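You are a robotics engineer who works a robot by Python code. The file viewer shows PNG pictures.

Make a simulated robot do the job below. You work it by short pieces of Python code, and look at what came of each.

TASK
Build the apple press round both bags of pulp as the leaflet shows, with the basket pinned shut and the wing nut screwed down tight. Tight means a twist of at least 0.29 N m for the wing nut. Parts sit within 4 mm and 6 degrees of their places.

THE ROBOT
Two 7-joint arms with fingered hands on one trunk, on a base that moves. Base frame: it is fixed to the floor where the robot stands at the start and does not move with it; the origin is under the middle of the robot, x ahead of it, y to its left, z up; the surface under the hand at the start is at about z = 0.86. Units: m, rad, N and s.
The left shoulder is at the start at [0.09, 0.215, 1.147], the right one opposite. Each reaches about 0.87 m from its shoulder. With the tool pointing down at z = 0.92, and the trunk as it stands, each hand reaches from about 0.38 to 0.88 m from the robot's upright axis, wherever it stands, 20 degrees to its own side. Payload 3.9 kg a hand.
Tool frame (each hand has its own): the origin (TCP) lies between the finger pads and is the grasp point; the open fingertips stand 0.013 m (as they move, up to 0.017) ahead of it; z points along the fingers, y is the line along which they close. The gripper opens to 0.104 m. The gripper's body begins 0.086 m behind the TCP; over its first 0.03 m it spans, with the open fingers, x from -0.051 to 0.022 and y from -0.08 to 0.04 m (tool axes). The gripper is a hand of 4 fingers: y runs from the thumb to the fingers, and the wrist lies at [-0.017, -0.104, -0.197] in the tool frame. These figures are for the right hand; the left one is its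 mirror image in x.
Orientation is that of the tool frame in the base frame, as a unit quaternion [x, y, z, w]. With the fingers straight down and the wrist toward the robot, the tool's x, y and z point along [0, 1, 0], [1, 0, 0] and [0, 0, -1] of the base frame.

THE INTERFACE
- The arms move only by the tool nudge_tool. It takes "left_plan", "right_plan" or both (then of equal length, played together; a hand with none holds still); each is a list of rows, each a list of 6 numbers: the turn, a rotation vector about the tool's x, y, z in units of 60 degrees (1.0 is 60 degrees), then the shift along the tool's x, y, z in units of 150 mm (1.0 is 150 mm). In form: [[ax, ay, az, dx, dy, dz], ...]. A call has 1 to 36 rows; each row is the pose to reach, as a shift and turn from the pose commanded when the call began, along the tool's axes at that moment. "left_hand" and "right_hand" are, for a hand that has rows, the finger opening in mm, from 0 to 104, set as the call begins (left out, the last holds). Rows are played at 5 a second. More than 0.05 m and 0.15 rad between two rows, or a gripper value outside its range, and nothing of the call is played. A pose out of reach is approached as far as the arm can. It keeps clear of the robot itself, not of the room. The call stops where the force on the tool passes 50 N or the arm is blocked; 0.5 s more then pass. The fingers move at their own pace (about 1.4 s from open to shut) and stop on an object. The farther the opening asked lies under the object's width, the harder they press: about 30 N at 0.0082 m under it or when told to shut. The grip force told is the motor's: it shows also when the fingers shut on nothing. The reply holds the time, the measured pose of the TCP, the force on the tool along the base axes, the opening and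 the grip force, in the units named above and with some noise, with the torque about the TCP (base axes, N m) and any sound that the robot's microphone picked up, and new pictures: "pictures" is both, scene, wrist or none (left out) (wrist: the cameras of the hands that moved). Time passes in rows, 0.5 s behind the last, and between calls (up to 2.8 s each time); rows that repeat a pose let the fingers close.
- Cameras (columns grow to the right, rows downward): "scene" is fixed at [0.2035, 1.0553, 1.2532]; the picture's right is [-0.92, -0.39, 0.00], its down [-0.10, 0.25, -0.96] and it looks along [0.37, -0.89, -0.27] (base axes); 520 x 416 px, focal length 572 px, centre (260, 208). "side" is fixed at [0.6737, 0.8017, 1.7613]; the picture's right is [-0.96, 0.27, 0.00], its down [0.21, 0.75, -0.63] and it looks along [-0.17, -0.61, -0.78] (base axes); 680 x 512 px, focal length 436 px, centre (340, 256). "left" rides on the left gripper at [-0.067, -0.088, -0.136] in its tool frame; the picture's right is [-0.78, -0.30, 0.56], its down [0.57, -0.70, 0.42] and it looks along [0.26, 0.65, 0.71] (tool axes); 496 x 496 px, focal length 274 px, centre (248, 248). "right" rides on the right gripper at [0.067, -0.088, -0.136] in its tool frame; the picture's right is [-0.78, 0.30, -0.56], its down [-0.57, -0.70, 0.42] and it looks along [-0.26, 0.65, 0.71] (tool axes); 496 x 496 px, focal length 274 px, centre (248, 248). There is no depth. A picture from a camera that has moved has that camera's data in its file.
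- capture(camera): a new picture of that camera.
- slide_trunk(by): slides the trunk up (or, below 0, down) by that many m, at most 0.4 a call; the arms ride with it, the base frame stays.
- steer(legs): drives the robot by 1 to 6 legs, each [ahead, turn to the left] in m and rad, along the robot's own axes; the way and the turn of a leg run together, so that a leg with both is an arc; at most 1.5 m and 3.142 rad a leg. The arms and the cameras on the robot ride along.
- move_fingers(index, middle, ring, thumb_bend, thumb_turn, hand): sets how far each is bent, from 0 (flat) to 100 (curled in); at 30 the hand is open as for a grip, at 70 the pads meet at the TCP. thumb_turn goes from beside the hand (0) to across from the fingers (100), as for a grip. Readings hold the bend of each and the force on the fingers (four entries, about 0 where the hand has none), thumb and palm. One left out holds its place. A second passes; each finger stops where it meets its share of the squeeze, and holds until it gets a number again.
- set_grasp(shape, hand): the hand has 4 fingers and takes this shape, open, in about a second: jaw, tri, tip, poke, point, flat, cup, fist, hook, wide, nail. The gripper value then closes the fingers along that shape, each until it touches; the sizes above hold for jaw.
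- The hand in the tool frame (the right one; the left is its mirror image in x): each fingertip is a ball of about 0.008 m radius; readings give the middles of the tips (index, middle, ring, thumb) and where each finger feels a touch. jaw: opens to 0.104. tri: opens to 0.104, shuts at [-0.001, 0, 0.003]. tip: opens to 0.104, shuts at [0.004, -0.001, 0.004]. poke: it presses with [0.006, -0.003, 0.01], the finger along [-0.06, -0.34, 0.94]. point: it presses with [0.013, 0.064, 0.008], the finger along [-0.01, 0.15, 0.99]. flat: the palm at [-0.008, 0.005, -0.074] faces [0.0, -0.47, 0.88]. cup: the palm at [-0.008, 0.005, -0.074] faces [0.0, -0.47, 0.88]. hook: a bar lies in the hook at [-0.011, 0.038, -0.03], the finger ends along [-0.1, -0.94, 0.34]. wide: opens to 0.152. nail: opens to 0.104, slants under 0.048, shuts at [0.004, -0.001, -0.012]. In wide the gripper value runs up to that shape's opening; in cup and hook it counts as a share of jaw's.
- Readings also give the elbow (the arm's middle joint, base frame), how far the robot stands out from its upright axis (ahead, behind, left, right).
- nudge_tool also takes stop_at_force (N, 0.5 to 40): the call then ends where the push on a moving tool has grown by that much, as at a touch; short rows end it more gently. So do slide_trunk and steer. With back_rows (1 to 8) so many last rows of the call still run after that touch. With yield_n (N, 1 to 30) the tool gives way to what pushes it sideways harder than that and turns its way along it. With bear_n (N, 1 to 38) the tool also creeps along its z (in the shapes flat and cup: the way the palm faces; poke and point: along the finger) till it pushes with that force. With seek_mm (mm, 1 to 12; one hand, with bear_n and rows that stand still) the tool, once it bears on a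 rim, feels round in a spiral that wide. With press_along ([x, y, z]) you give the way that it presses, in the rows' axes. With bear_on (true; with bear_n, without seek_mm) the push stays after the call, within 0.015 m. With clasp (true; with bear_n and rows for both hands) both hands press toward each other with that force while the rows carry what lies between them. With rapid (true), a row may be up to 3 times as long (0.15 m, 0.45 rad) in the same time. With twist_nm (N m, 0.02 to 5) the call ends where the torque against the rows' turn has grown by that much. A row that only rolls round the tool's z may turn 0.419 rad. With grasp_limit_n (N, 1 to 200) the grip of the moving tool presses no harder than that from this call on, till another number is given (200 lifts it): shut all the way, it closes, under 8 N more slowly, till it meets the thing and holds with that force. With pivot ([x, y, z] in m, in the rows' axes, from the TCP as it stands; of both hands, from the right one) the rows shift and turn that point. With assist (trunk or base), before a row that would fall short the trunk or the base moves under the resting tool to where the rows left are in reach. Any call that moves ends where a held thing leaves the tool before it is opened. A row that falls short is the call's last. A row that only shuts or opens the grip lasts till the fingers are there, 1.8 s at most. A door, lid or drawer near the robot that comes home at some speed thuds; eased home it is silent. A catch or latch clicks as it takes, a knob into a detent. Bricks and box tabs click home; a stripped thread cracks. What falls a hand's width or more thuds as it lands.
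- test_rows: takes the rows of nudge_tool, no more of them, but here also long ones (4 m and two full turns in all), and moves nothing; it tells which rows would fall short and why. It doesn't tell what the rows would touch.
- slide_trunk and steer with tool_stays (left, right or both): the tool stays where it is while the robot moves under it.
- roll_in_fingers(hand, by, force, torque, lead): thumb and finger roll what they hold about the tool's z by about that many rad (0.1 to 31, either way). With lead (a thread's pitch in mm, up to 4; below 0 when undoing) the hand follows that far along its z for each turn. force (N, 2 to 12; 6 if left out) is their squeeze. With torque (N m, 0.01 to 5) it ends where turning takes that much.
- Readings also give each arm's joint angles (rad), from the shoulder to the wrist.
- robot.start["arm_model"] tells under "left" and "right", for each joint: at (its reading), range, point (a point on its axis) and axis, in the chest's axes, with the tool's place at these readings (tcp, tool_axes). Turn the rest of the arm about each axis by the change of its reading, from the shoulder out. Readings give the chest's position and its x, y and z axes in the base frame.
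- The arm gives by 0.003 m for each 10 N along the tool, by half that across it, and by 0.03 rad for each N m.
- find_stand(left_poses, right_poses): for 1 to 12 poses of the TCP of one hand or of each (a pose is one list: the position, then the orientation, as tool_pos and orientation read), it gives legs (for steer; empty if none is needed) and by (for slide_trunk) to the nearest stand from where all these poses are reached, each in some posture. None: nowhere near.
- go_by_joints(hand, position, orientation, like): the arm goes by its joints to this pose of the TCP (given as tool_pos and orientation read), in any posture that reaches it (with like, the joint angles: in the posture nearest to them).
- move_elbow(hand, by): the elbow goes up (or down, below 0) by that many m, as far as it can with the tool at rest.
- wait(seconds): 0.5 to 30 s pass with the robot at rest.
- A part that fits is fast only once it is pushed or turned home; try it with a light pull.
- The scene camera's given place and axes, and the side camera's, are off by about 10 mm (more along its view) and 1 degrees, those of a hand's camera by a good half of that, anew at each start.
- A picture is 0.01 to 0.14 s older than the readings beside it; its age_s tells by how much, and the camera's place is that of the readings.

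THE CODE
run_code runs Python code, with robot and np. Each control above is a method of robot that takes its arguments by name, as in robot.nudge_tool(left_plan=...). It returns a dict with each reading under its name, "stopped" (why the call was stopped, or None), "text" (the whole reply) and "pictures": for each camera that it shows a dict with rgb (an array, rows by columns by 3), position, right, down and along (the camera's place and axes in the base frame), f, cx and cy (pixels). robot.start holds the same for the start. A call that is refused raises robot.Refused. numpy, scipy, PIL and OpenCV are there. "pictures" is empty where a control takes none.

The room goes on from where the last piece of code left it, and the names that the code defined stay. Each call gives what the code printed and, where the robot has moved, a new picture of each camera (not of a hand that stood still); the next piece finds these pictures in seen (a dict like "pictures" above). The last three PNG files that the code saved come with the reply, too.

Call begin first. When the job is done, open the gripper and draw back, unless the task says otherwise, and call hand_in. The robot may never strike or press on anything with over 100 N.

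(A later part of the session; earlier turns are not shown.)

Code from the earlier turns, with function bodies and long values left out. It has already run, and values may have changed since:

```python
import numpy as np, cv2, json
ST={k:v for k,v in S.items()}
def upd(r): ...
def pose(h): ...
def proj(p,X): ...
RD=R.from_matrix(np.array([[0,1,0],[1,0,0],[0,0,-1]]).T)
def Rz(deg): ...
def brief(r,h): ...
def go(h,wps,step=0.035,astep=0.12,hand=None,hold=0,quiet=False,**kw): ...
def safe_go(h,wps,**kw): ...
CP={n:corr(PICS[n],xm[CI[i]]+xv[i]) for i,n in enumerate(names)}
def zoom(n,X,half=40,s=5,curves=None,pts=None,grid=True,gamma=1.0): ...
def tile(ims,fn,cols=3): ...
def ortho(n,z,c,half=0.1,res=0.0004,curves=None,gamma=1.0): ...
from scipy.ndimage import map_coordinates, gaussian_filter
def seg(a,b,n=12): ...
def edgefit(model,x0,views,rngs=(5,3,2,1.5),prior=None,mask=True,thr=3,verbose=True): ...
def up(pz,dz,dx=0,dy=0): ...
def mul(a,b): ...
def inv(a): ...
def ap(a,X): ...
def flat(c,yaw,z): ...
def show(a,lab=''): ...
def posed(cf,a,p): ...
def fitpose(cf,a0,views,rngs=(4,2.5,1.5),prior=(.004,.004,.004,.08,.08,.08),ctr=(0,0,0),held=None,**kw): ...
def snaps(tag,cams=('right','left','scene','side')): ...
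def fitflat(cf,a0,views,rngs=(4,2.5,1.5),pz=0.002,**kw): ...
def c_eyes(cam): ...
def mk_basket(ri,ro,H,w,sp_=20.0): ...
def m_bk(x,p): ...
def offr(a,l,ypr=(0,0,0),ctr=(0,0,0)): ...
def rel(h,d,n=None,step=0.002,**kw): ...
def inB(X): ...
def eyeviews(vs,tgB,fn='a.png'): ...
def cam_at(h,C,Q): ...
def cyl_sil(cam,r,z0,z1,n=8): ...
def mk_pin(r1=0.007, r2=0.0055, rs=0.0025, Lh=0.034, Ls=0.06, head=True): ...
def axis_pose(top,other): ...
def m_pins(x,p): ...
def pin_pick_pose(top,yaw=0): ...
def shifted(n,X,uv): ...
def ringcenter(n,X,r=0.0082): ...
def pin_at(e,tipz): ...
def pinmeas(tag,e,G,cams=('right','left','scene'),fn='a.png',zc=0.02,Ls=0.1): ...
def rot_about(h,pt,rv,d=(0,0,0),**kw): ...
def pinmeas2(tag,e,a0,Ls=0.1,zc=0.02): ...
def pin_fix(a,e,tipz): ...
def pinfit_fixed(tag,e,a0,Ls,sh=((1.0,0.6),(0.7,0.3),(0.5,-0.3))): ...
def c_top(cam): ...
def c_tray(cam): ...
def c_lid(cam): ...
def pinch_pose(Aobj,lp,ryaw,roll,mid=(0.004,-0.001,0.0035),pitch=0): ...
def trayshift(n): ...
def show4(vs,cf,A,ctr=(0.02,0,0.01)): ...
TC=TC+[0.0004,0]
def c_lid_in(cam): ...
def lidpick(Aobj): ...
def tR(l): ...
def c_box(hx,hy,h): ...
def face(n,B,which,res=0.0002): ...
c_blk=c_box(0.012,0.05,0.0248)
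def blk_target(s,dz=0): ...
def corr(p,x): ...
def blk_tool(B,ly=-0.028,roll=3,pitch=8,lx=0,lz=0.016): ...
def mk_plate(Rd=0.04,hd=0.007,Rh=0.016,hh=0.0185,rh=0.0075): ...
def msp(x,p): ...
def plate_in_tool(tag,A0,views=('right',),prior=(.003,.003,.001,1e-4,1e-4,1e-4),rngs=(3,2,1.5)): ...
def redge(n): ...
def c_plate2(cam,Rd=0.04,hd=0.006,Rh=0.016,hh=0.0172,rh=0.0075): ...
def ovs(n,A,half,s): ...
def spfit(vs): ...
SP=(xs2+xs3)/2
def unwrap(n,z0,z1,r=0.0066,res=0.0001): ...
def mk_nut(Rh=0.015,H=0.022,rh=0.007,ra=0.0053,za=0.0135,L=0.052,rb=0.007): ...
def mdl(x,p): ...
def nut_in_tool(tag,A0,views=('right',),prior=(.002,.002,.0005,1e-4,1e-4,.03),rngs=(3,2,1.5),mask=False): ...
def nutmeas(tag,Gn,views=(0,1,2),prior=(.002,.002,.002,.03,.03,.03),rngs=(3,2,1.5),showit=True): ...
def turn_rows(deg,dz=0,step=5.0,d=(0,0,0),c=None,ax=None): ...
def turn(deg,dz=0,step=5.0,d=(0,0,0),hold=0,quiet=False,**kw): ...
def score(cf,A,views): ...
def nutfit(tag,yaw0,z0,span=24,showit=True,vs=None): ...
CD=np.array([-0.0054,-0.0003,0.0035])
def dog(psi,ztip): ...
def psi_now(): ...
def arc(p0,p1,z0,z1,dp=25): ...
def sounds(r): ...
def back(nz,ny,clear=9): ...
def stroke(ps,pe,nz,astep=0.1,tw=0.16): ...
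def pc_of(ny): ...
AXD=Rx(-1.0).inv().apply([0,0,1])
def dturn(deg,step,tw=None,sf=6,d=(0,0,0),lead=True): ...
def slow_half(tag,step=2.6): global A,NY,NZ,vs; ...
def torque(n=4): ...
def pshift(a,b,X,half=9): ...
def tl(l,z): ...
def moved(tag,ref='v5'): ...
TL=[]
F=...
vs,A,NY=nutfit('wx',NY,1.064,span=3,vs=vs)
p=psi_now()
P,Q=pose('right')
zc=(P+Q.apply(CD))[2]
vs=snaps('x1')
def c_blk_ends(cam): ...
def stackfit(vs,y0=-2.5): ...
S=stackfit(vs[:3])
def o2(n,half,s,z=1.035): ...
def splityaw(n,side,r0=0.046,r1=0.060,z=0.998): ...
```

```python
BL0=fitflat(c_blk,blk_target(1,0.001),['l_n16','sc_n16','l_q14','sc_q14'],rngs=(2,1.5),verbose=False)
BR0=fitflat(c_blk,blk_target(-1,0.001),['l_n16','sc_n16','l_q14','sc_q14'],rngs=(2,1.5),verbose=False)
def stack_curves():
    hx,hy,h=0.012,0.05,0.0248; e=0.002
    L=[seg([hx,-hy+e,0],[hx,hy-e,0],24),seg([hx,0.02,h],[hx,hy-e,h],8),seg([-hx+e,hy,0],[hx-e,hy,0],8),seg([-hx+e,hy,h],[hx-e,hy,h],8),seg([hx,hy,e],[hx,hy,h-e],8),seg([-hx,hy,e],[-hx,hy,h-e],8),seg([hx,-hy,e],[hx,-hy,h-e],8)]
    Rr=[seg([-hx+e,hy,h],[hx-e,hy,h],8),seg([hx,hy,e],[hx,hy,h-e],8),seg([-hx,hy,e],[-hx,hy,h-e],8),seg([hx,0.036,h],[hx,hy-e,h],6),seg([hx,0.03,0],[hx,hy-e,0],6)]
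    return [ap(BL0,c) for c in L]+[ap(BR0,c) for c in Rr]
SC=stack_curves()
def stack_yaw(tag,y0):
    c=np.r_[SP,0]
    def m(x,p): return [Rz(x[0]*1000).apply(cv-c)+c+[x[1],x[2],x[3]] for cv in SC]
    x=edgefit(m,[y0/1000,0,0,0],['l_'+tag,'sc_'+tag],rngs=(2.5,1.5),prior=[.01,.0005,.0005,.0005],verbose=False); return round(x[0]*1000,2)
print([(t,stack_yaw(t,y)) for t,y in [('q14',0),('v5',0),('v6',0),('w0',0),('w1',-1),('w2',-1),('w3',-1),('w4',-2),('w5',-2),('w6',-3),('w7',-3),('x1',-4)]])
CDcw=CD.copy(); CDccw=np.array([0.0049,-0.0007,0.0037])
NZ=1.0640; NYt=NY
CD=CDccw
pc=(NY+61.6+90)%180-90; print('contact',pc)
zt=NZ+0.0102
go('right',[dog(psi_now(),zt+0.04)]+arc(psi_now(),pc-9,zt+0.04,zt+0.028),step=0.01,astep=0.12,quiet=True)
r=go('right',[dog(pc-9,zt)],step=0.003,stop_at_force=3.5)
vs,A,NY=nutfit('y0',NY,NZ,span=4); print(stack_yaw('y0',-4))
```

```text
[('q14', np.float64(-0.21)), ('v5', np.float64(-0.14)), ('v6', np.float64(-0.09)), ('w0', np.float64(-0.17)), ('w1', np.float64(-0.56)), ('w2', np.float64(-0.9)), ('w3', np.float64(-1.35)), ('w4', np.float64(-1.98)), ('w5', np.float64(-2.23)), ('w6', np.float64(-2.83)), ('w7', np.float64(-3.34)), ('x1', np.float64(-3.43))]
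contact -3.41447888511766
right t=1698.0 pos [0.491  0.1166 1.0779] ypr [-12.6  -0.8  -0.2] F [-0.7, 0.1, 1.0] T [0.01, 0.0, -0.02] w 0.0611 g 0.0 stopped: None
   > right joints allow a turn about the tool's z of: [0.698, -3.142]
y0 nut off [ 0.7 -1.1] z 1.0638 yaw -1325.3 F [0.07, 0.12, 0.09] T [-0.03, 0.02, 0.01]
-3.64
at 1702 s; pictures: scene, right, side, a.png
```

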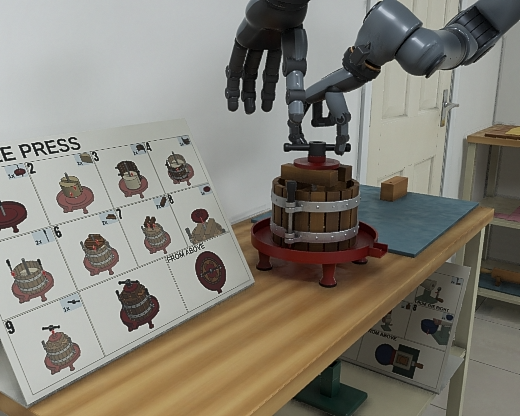

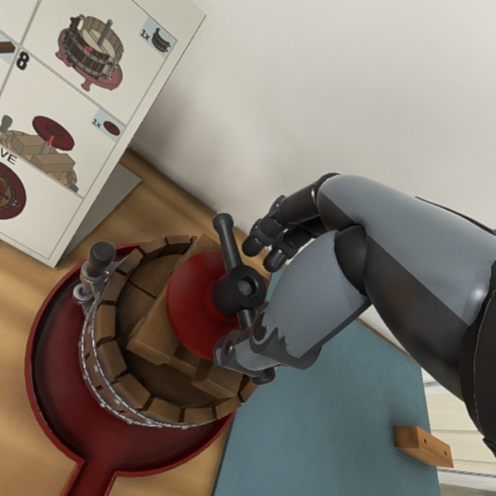

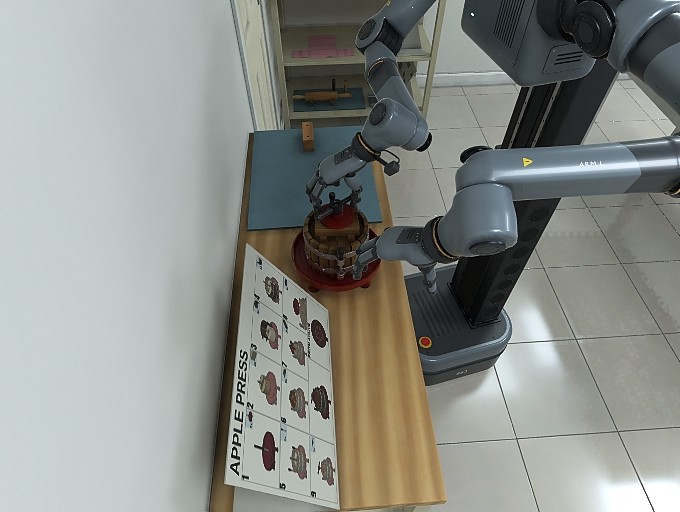

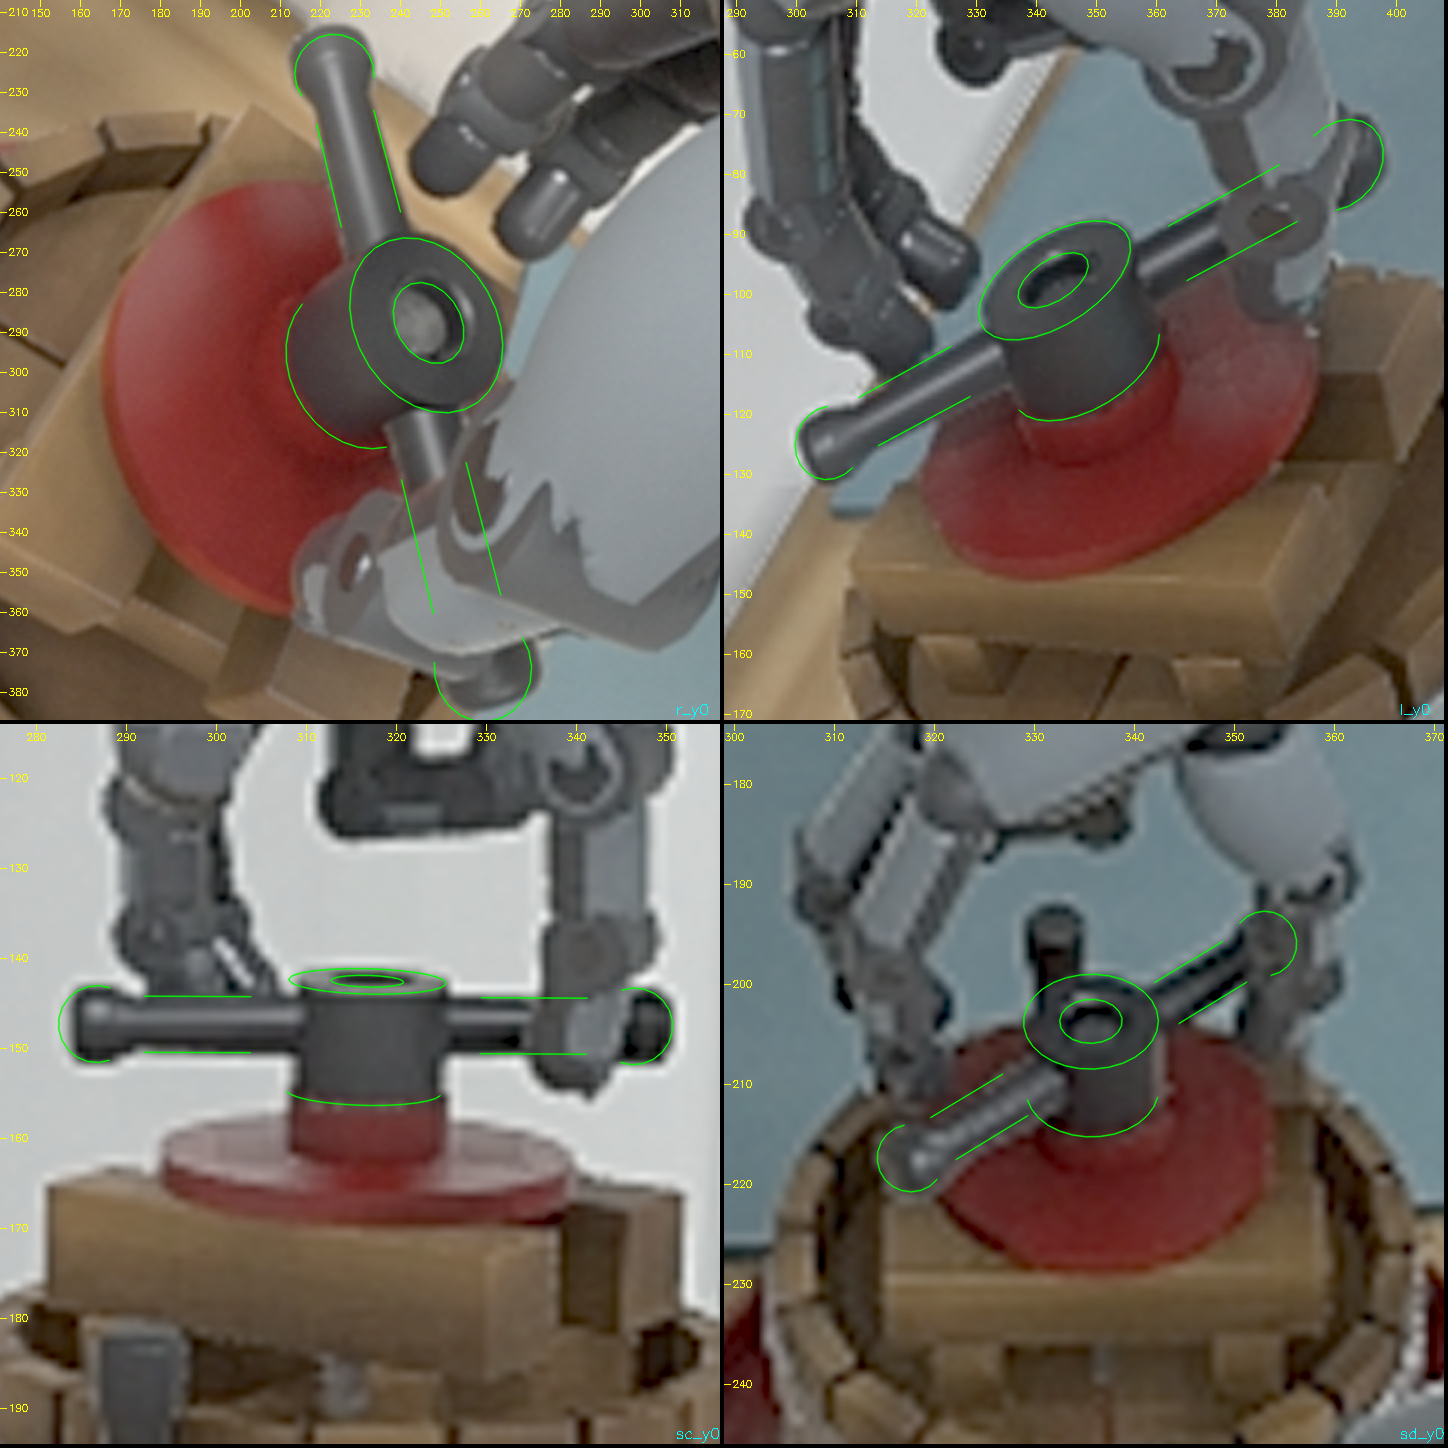

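```python
def stat(tag,show_=False):
    global NY,SY,A,vs
    vs=snaps(tag)
    import io,contextlib
    with contextlib.redirect_stdout(io.StringIO()):
        vs,A,NY=nutfit(tag,NY,1.064,span=8,showit=show_,vs=vs)
    SY=stack_yaw(tag,SY)
    print('t %.0f psi %.1f nut %.1f stack %.2f Tz %.2f F %s ff %s'%(ST['time'],psi_now(),NY,SY,ST['right_ft_torque'][2],np.round(ST['right_mean force'],1),ST['right_finger forces']))
SY=-3.6
for k in range(3):
    upd(robot.wait(seconds=15)); stat('y1%d'%k)
```

```text
t 1720 psi -12.5 nut -1325.6 stack -3.65 Tz -0.01 F [0.2 0.3 0.5] ff [0.0, 0.0, 0.1, 0.0, 0.0, 0.0]
t 1740 psi -12.5 nut -1324.9 stack -3.57 Tz -0.02 F [-0.2 -0.3  0.1] ff [0.0, 0.0, 0.0, 0.0, 0.1, 0.1]
t 1760 psi -12.5 nut -1325.1 stack -3.62 Tz -0.02 F [-0.1 -0.1 -0.3] ff [0.1, 0.1, 0.0, 0.0, 0.0, 0.0]
at 1763 s; pictures: scene, side
```

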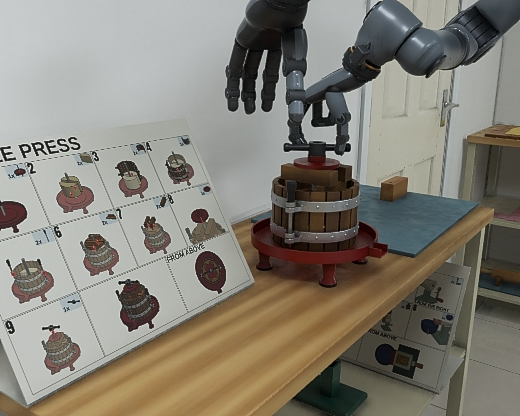

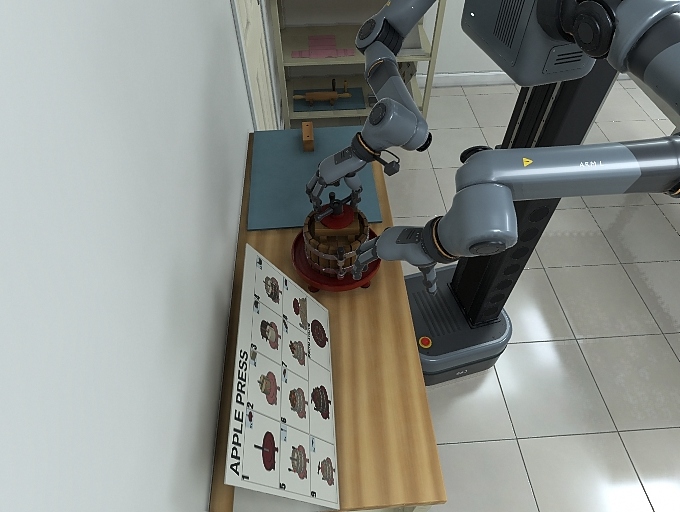

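```python
def qturn(deg,step,tw=None,sf=6,d=(0,0,0)):
    rows=turn_rows(deg,0,step,c=CD,ax=AXD,d=d); kw={} if tw is None else {'twist_nm':tw}
    if sf: kw['stop_at_force']=sf
    r=upd(robot.nudge_tool(right_plan=rows,**kw)); sounds(r)
    if r['stopped']: print('   ',r['stopped'][:70])
    return r
r=qturn(-14,0.4,tw=0.17); stat('y20')
for k in range(5):
    F=np.array(ST['right_mean force']); dd=np.r_[F[:2],0]*0.00015
    qturn(-1,0.25,d=pose('right')[1].inv().apply(dd)); upd(robot.wait(seconds=8)); stat('y3%d'%k)
    if np.linalg.norm(ST['right_mean force'][:2])>4.5 or SY>0.3: break
```

```text
stopped in row 35 (right hand): the torque grew by the amount asked; t
t 1774 psi 0.7 nut -1323.9 stack -3.56 Tz -0.17 F [-1.   2.1 -0.5] ff [1.4, 0.0, 0.0, 0.1, 4.0, 0.0]
t 1789 psi 1.5 nut -1323.9 stack -2.65 Tz -0.20 F [-1.   1.  -1.1] ff [2.5, 0.0, 0.1, 0.0, 3.3, 0.0]
t 1803 psi 2.8 nut -1321.7 stack -2.32 Tz -0.18 F [ 0.2  0.3 -1.5] ff [2.9, 0.1, 0.0, 0.0, 2.7, 0.0]
t 1818 psi 3.6 nut -1320.8 stack -1.18 Tz -0.22 F [-0.  -0.2 -1.2] ff [3.2, 0.0, 0.0, 0.0, 3.1, 0.0]
t 1832 psi 4.3 nut -1319.9 stack -0.30 Tz -0.20 F [-0.2 -0.  -0.8] ff [2.6, 0.0, 0.1, 0.0, 2.6, 0.1]
t 1847 psi 5.3 nut -1319.8 stack -0.10 Tz -0.18 F [ 0.4 -0.2 -1.1] ff [2.9, 0.0, 0.1, 0.1, 2.8, 0.0]
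at 1850 s; pictures: scene, right, side
```

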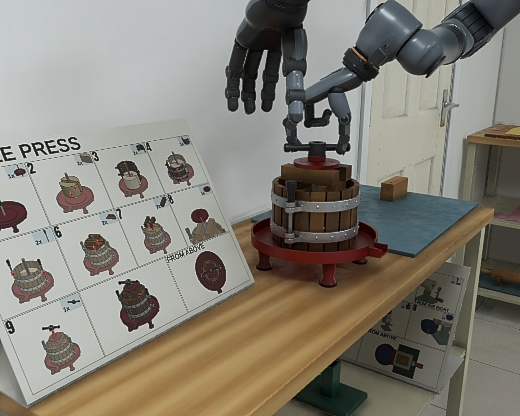

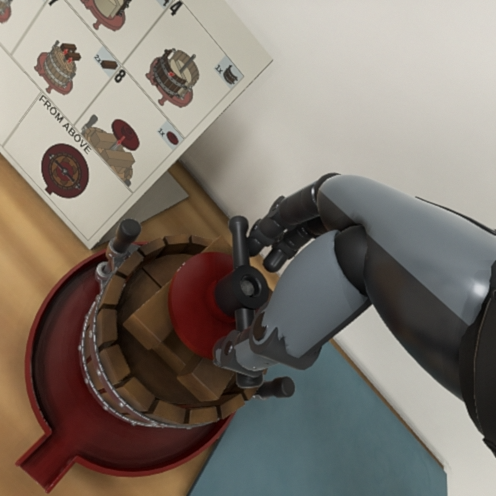

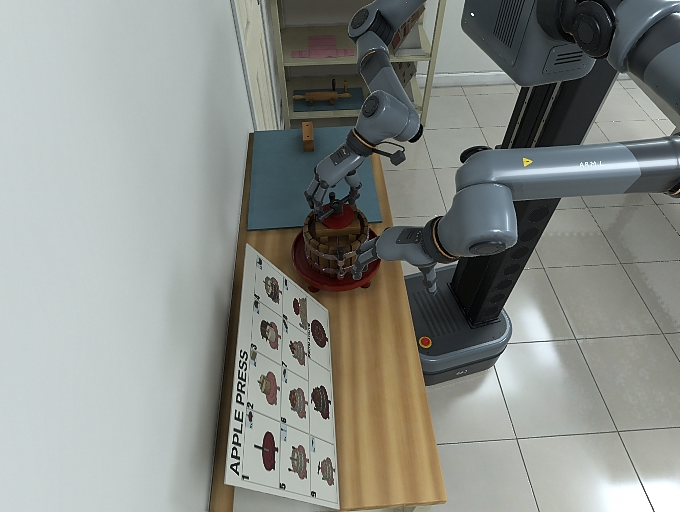

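```python
qturn(-1,0.25); upd(robot.wait(seconds=6)); stat('y4')
p=psi_now(); P,Q=pose('right'); zc=(P+Q.apply(CD))[2]
go('right',[dog(p-8,zc+0.001),dog(p-8,zc+0.028)],step=0.008,astep=0.04,quiet=True)
CD=CDcw
ps=pc_of(NY)+7; print(ps)
go('right',arc(psi_now(),ps,zt+0.028,zt+0.028),step=0.01,astep=0.12,quiet=True)
r=go('right',[dog(ps,zt)],step=0.003,stop_at_force=3.5)
stat('y5',True)
```

```text
t 1861 psi 6.7 nut -1318.8 stack 0.73 Tz -0.19 F [-1.2  1.6 -0.9] ff [1.6, 0.0, 0.0, 0.1, 3.8, 0.1]
66.22292195334853
right t=1872.4 pos [0.4873 0.1252 1.0796] ypr [66.5 -0.4  0.1] F [0.3, -0.3, 0.4] T [0.04, -0.01, 0.02] w 0.0611 g 0.0 stopped: None
   > right joints allow a turn about the tool's z of: [2.094, -1.745]
t 1873 psi 66.5 nut -1319.7 stack 0.61 Tz 0.02 F [0.  0.2 0. ] ff [0.0, 0.1, 0.1, 0.0, 0.0, 0.1]
at 1877 s; pictures: scene, right, side, a.png
```

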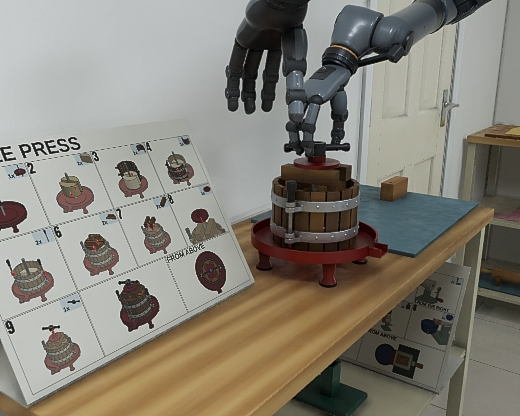

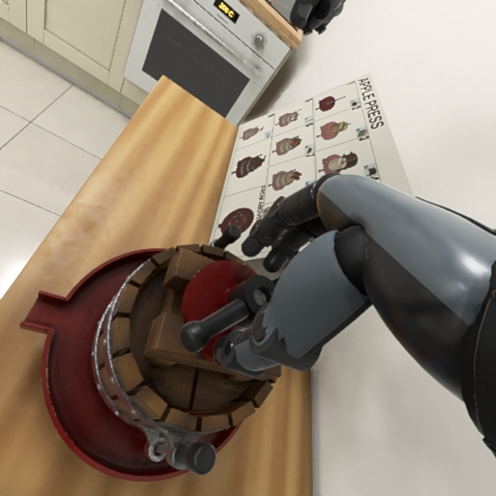

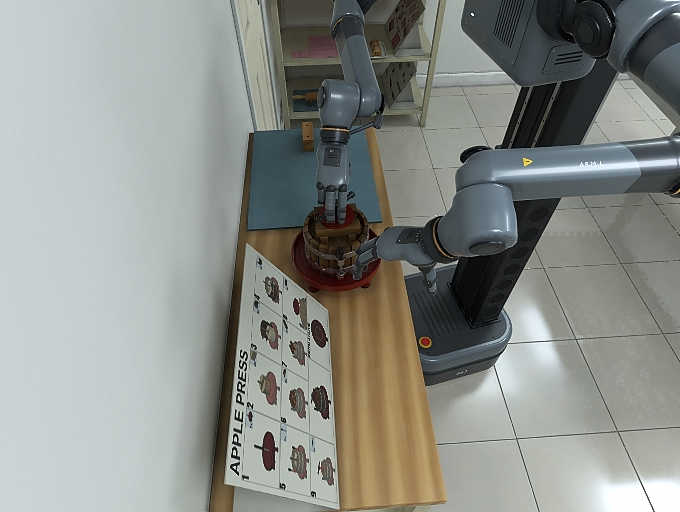

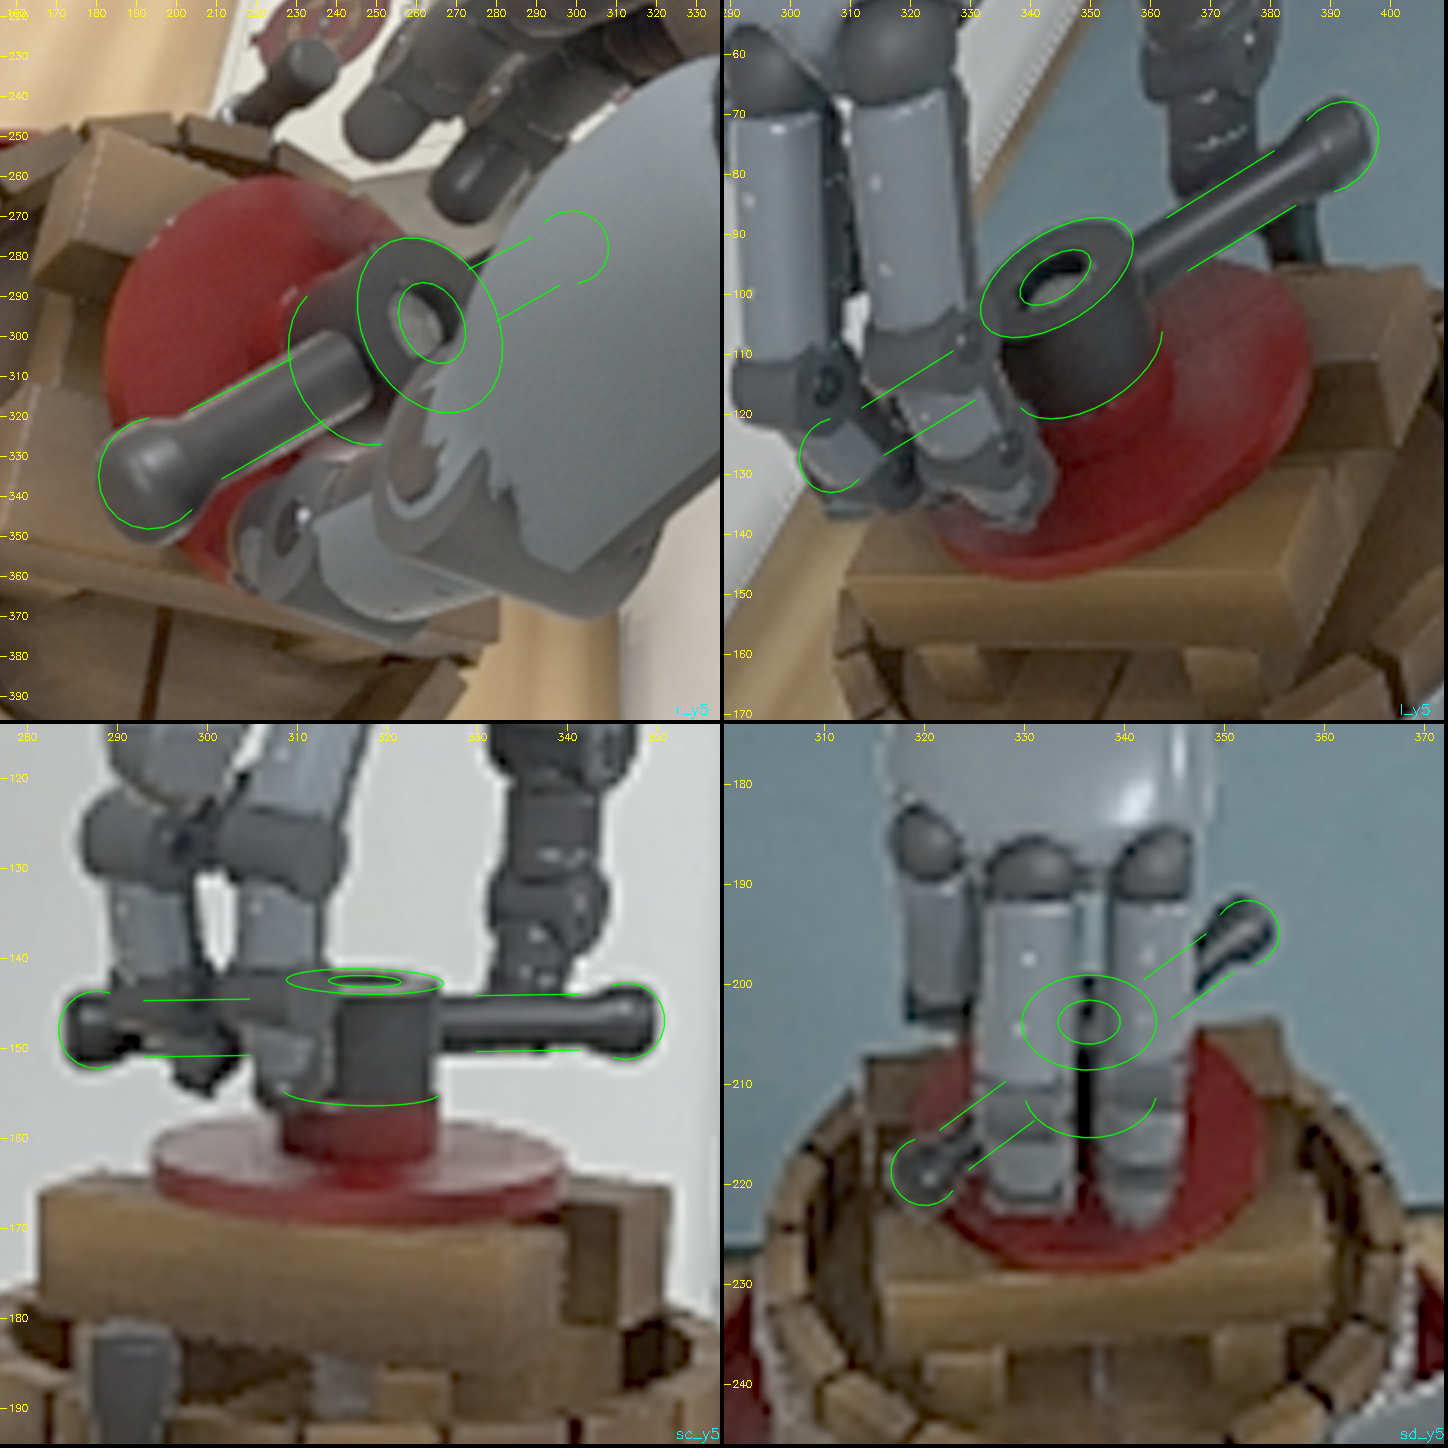

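```python
rel('right',[0,0,-0.0015],n=2,quiet=True)
r=qturn(psi_now()-42,0.7,tw=0.46,sf=6); brief(r,'right'); print(ST['right_finger forces'])
T1=[ST['right_ft_torque'][2]]
for _ in range(2):
    r=upd(robot.wait(seconds=0.5)); sounds(r); T1.append(ST['right_ft_torque'][2]); print(ST['right_finger forces'],ST['right_mean force'])
print('torques',T1)
qturn(-6,1.0,sf=None)
NY=NY-13; stat('y6',True); moved('y6')
```

```text
stopped in row 35 (right hand): the torque grew by the amount asked; t
right t=1888.1 pos [0.4884 0.1264 1.0754] ypr [44.1 -0.4  0.2] F [1.0, 0.0, -1.4] T [0.02, 0.06, 0.33] w 0.0615 g 0.1 stopped: stopped in row 35 (right hand): the torque grew by the amount asked; the commanded pose is now the measured one
[0.0, 4.6, 0.1, 0.0, 4.7, 0.0]
[0.1, 3.6, 0.1, 0.0, 5.0, 0.1] [0.64, -1.78, -0.37]
[0.0, 3.2, 0.0, 0.1, 3.7, 0.1] [-0.52, -1.48, -0.49]
torques [0.33, 0.31, 0.24]
t 1894 psi 49.7 nut -1330.7 stack 0.46 Tz -0.01 F [ 0.  -0.1  0.2] ff [0.1, 0.0, 0.0, 0.0, 0.0, 0.0]
    shifts px: blkL corner [ 0.01 -0.03] blkR corner [0.57 0.08] pinL [0.07 0.13] spout [-0.02  0.01]
at 1897 s; pictures: scene, right, side, a.png
```

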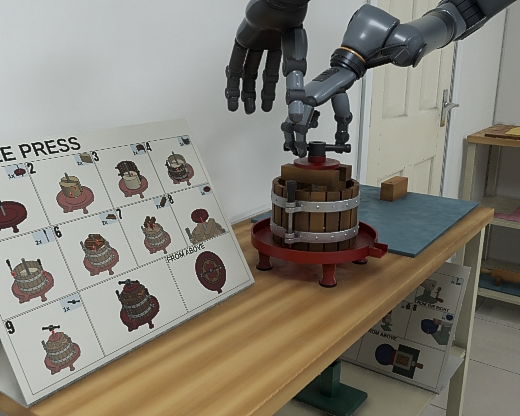

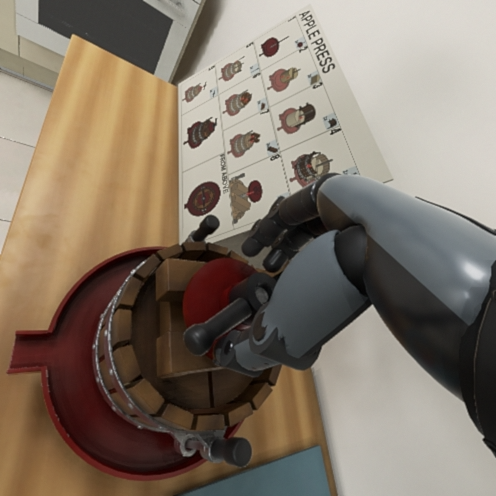

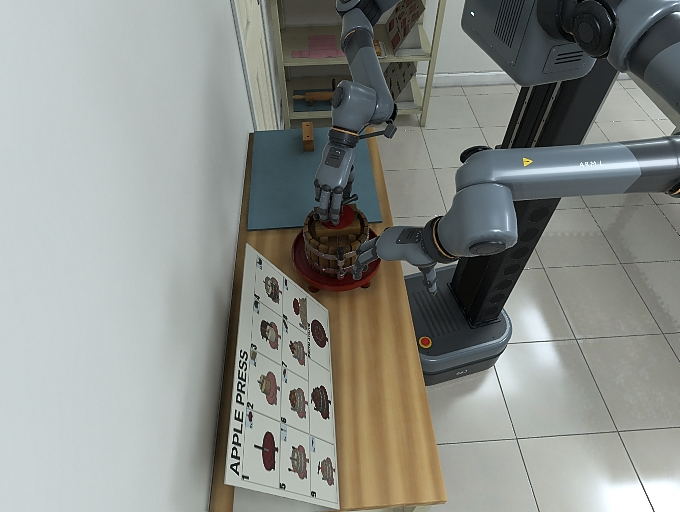

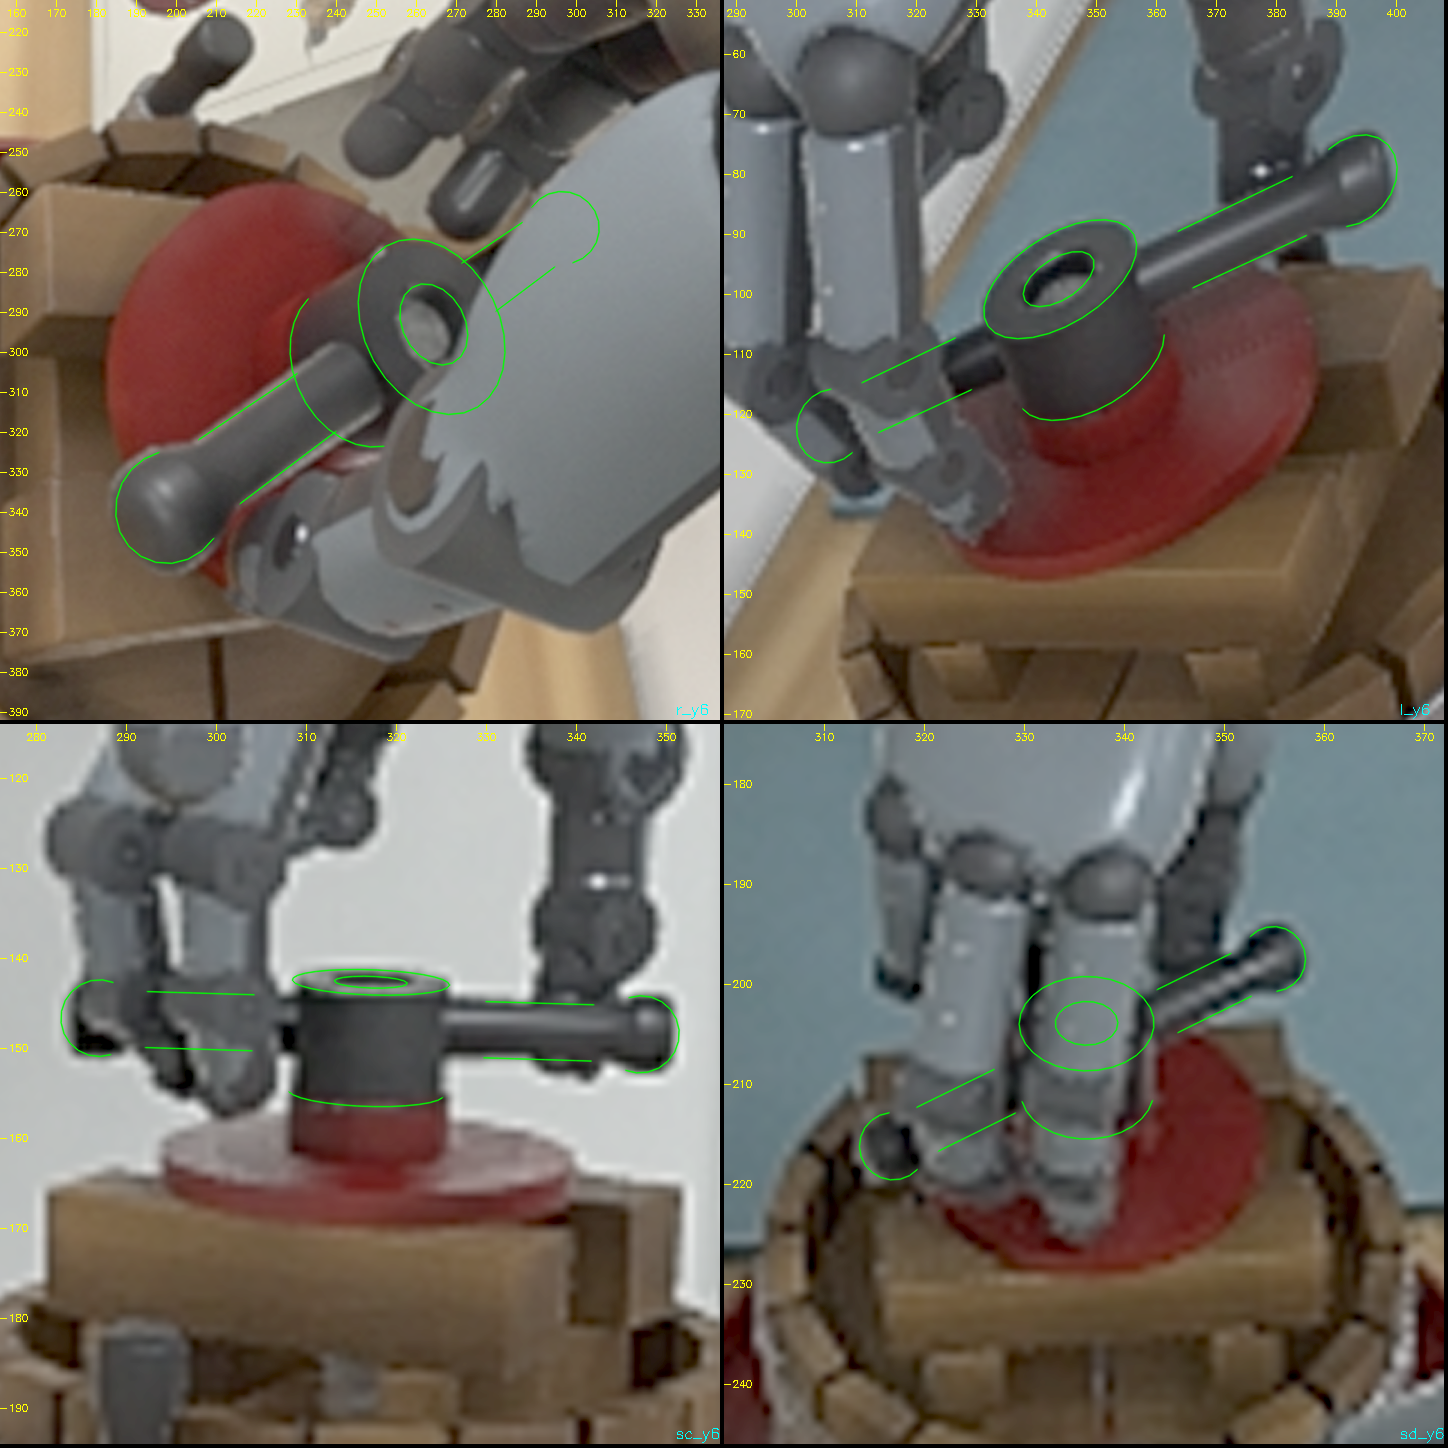

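```python
r=qturn(psi_now()-35.3,0.6,tw=0.62,sf=6); brief(r,'right'); print(ST['right_finger forces'])
T1=[ST['right_ft_torque'][2]]
for _ in range(2):
    r=upd(robot.wait(seconds=0.5)); sounds(r); T1.append(ST['right_ft_torque'][2]); print(ST['right_finger forces'],ST['right_mean force'])
print('torques',T1)
qturn(-7,1.0,sf=None)
NY=NY-8; stat('y7',True); moved('y7')
```

```text
right t=1904.9 pos [0.4892 0.126  1.0738] ypr [36.3 -0.3 -0.1] F [0.0, -1.1, -1.7] T [0.0, 0.12, 0.58] w 0.0621 g 0.1 stopped: None
[0.1, 7.3, 0.1, 0.0, 8.1, 0.1]
[0.0, 7.2, 0.1, 0.1, 7.9, 0.0] [-0.56, -1.2, -1.31]
[0.0, 7.4, 0.1, 0.1, 7.9, 0.0] [-0.74, -1.29, -2.19]
torques [0.58, 0.59, 0.58]
t 1910 psi 42.4 nut -1337.5 stack -0.13 Tz 0.01 F [ 0.1 -0.3 -0.5] ff [0.0, 0.0, 0.0, 0.1, 0.1, 0.0]
    shifts px: blkL corner [-0.17 -0.02] blkR corner [0.45 0.38] pinL [0.06 0.14] spout [-0.01  0.01]
at 1913 s; pictures: scene, right, side, a.png
```

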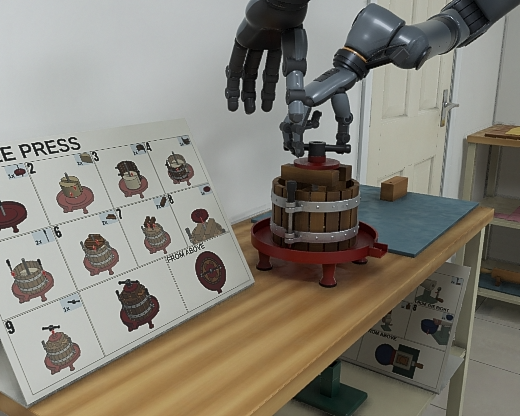

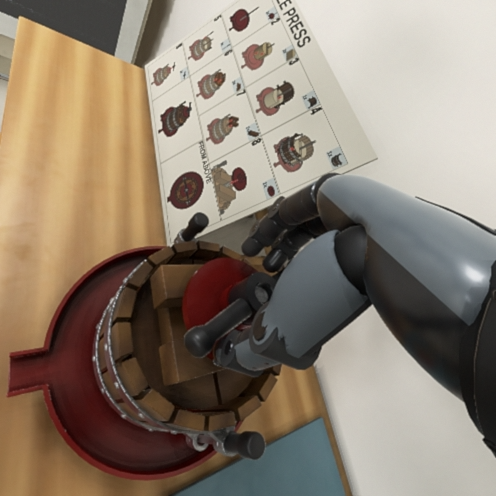

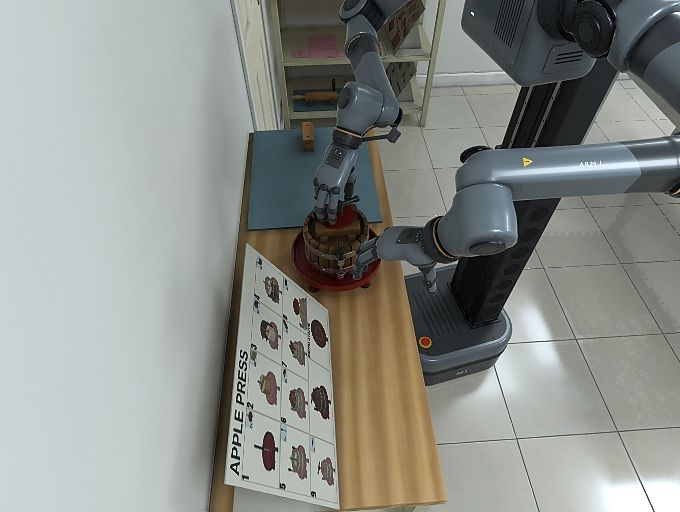

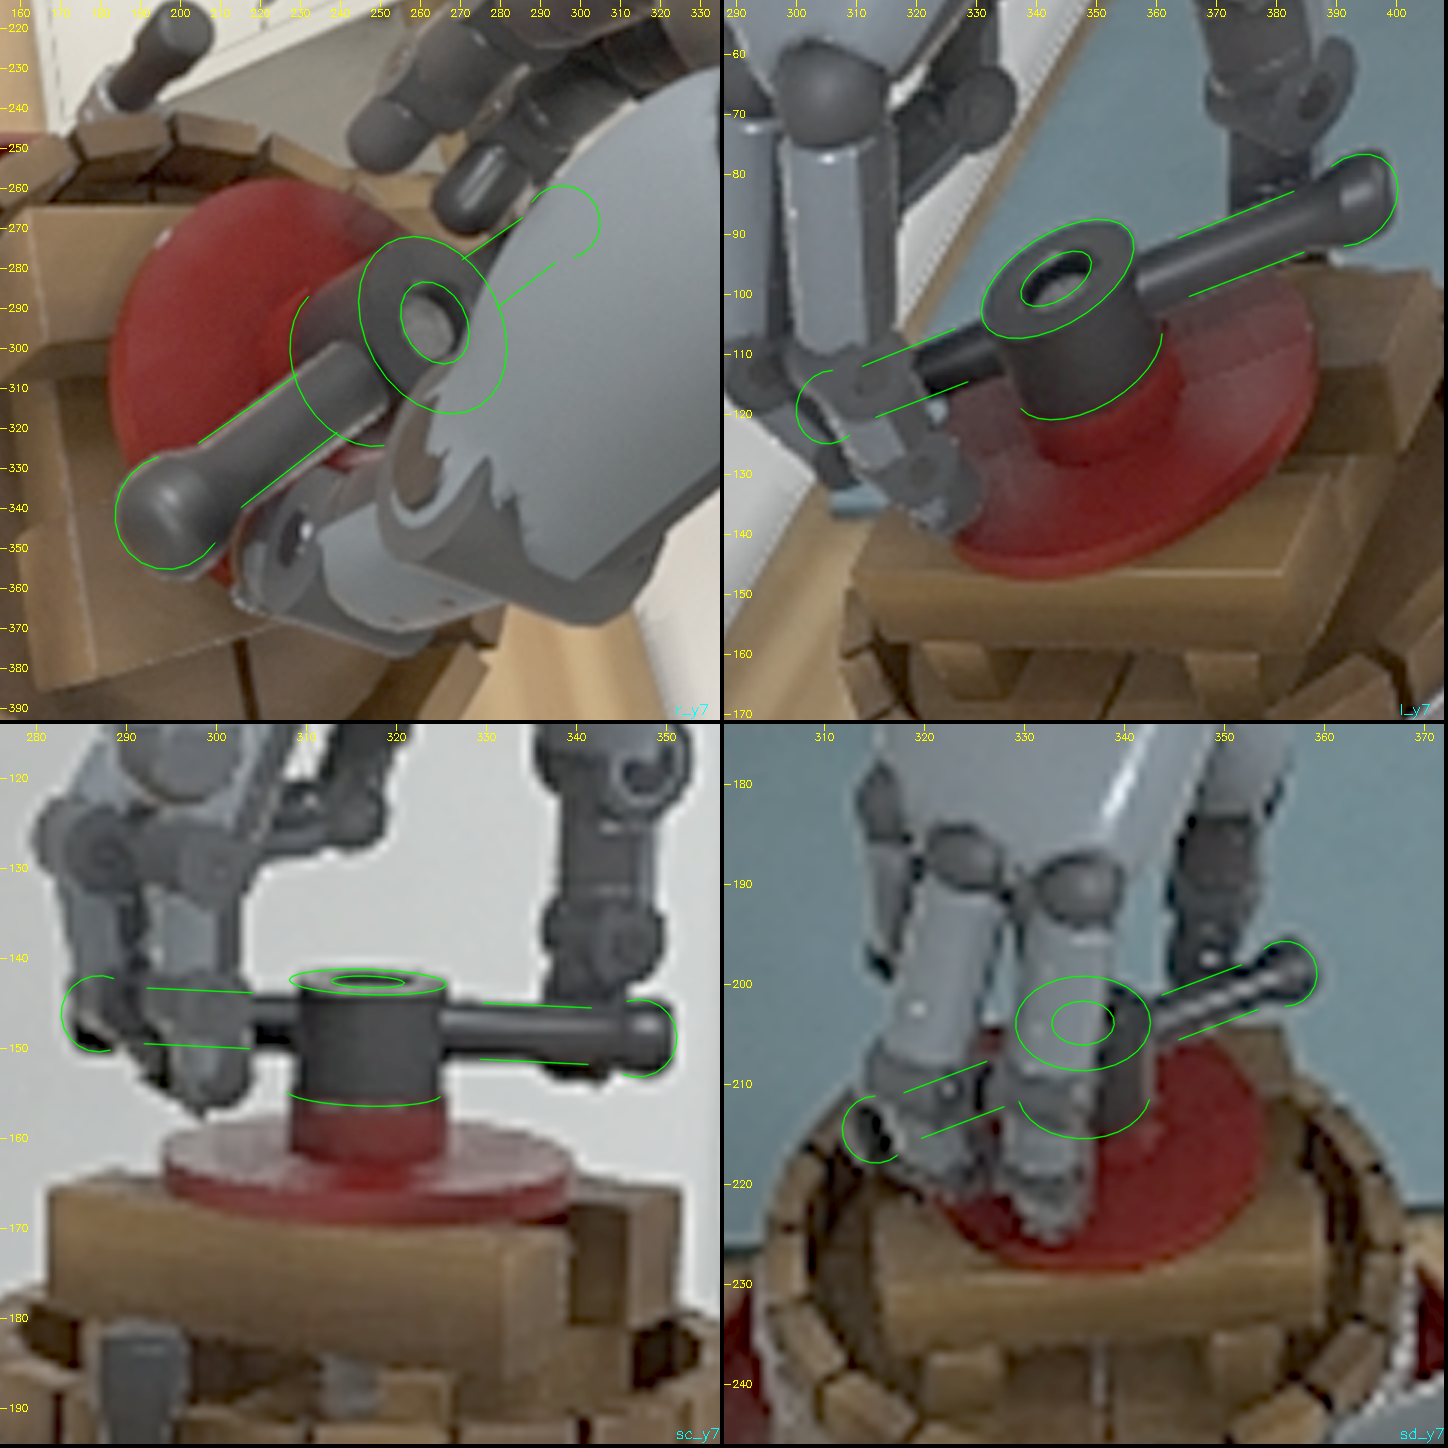

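```python
p=psi_now(); P,Q=pose('right'); zc=(P+Q.apply(CD))[2]
go('right',[dog(p+4,zc+0.002),dog(p+4,zc+0.04)],step=0.006,astep=0.04,quiet=True,stop_at_force=4)
safe_go('right',[(np.array([0.53,0.03,1.15]),Rz(-5)*RD)],step=0.02,quiet=True)
vs=snaps('z1')
S=stackfit(vs[:3],0)
print('split',splityaw('l_z1',1,0.040,0.055),splityaw('r_z1',-1),splityaw('r_z1',1))
PLf=fitpose(c_plate2,flat(SP,0,1.0455),vs[:3],rngs=(2.5,1.5),prior=(.002,.002,.002,.03,.03,1e-4),verbose=False); show(PLf)
print('tray',trayshift('r_z1'),trayshift('l_z1'),trayshift('l_m2')); moved('z1','m2')
print('pinR',pshift('l_m2','l_z1',tl((0,-0.09),1.027),6),'stand',pshift('sc_m2','sc_z1',[0.4457,-0.37,0.9],9),'leaflet',pshift('sc_m2','sc_z1',[0.55,0.33,0.93],14))
stat('z2')
tile([zoom(vs[0],np.r_[TC,1.0],120,3,gamma=.7,grid=False),zoom(vs[1],np.r_[TC,1.0],120,3,gamma=.7,grid=False),zoom(vs[2],np.r_[TC,0.98],90,4,gamma=.7,grid=False),zoom(vs[2],(138,305),45,8,gamma=.7,grid=False)],'a.png',2)
```

```text
BL [0.0008 0.0012 0.0008] ypr [-1.7  0.   0. ]
BR [-0.0002  0.0012  0.0014] ypr [-0.9 -0.  -0. ]
split -0.3 -2.6 7.0
 [0.492  0.1235 1.0458] ypr [ 0.  -0.2 -0.5]
tray [-0.001   0.0003] [-0.0004  0.0007] [-0.      0.0001]
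    shifts px: blkL corner [ 4.58 -4.21] blkR corner [nan nan] pinL [-0.01 -0.19] spout [-0.03  0.  ]
pinR [-0.01 -0.4 ] stand [-0.1 -0. ] leaflet [-0.   -0.01]
t 1926 psi -4.9 nut -1337.4 stack -0.23 Tz -0.03 F [ 0.2 -0.1 -0.6] ff [0.0, 0.1, 0.0, 0.1, 0.1, 0.0]
at 1930 s; pictures: scene, right, side, a.png
```

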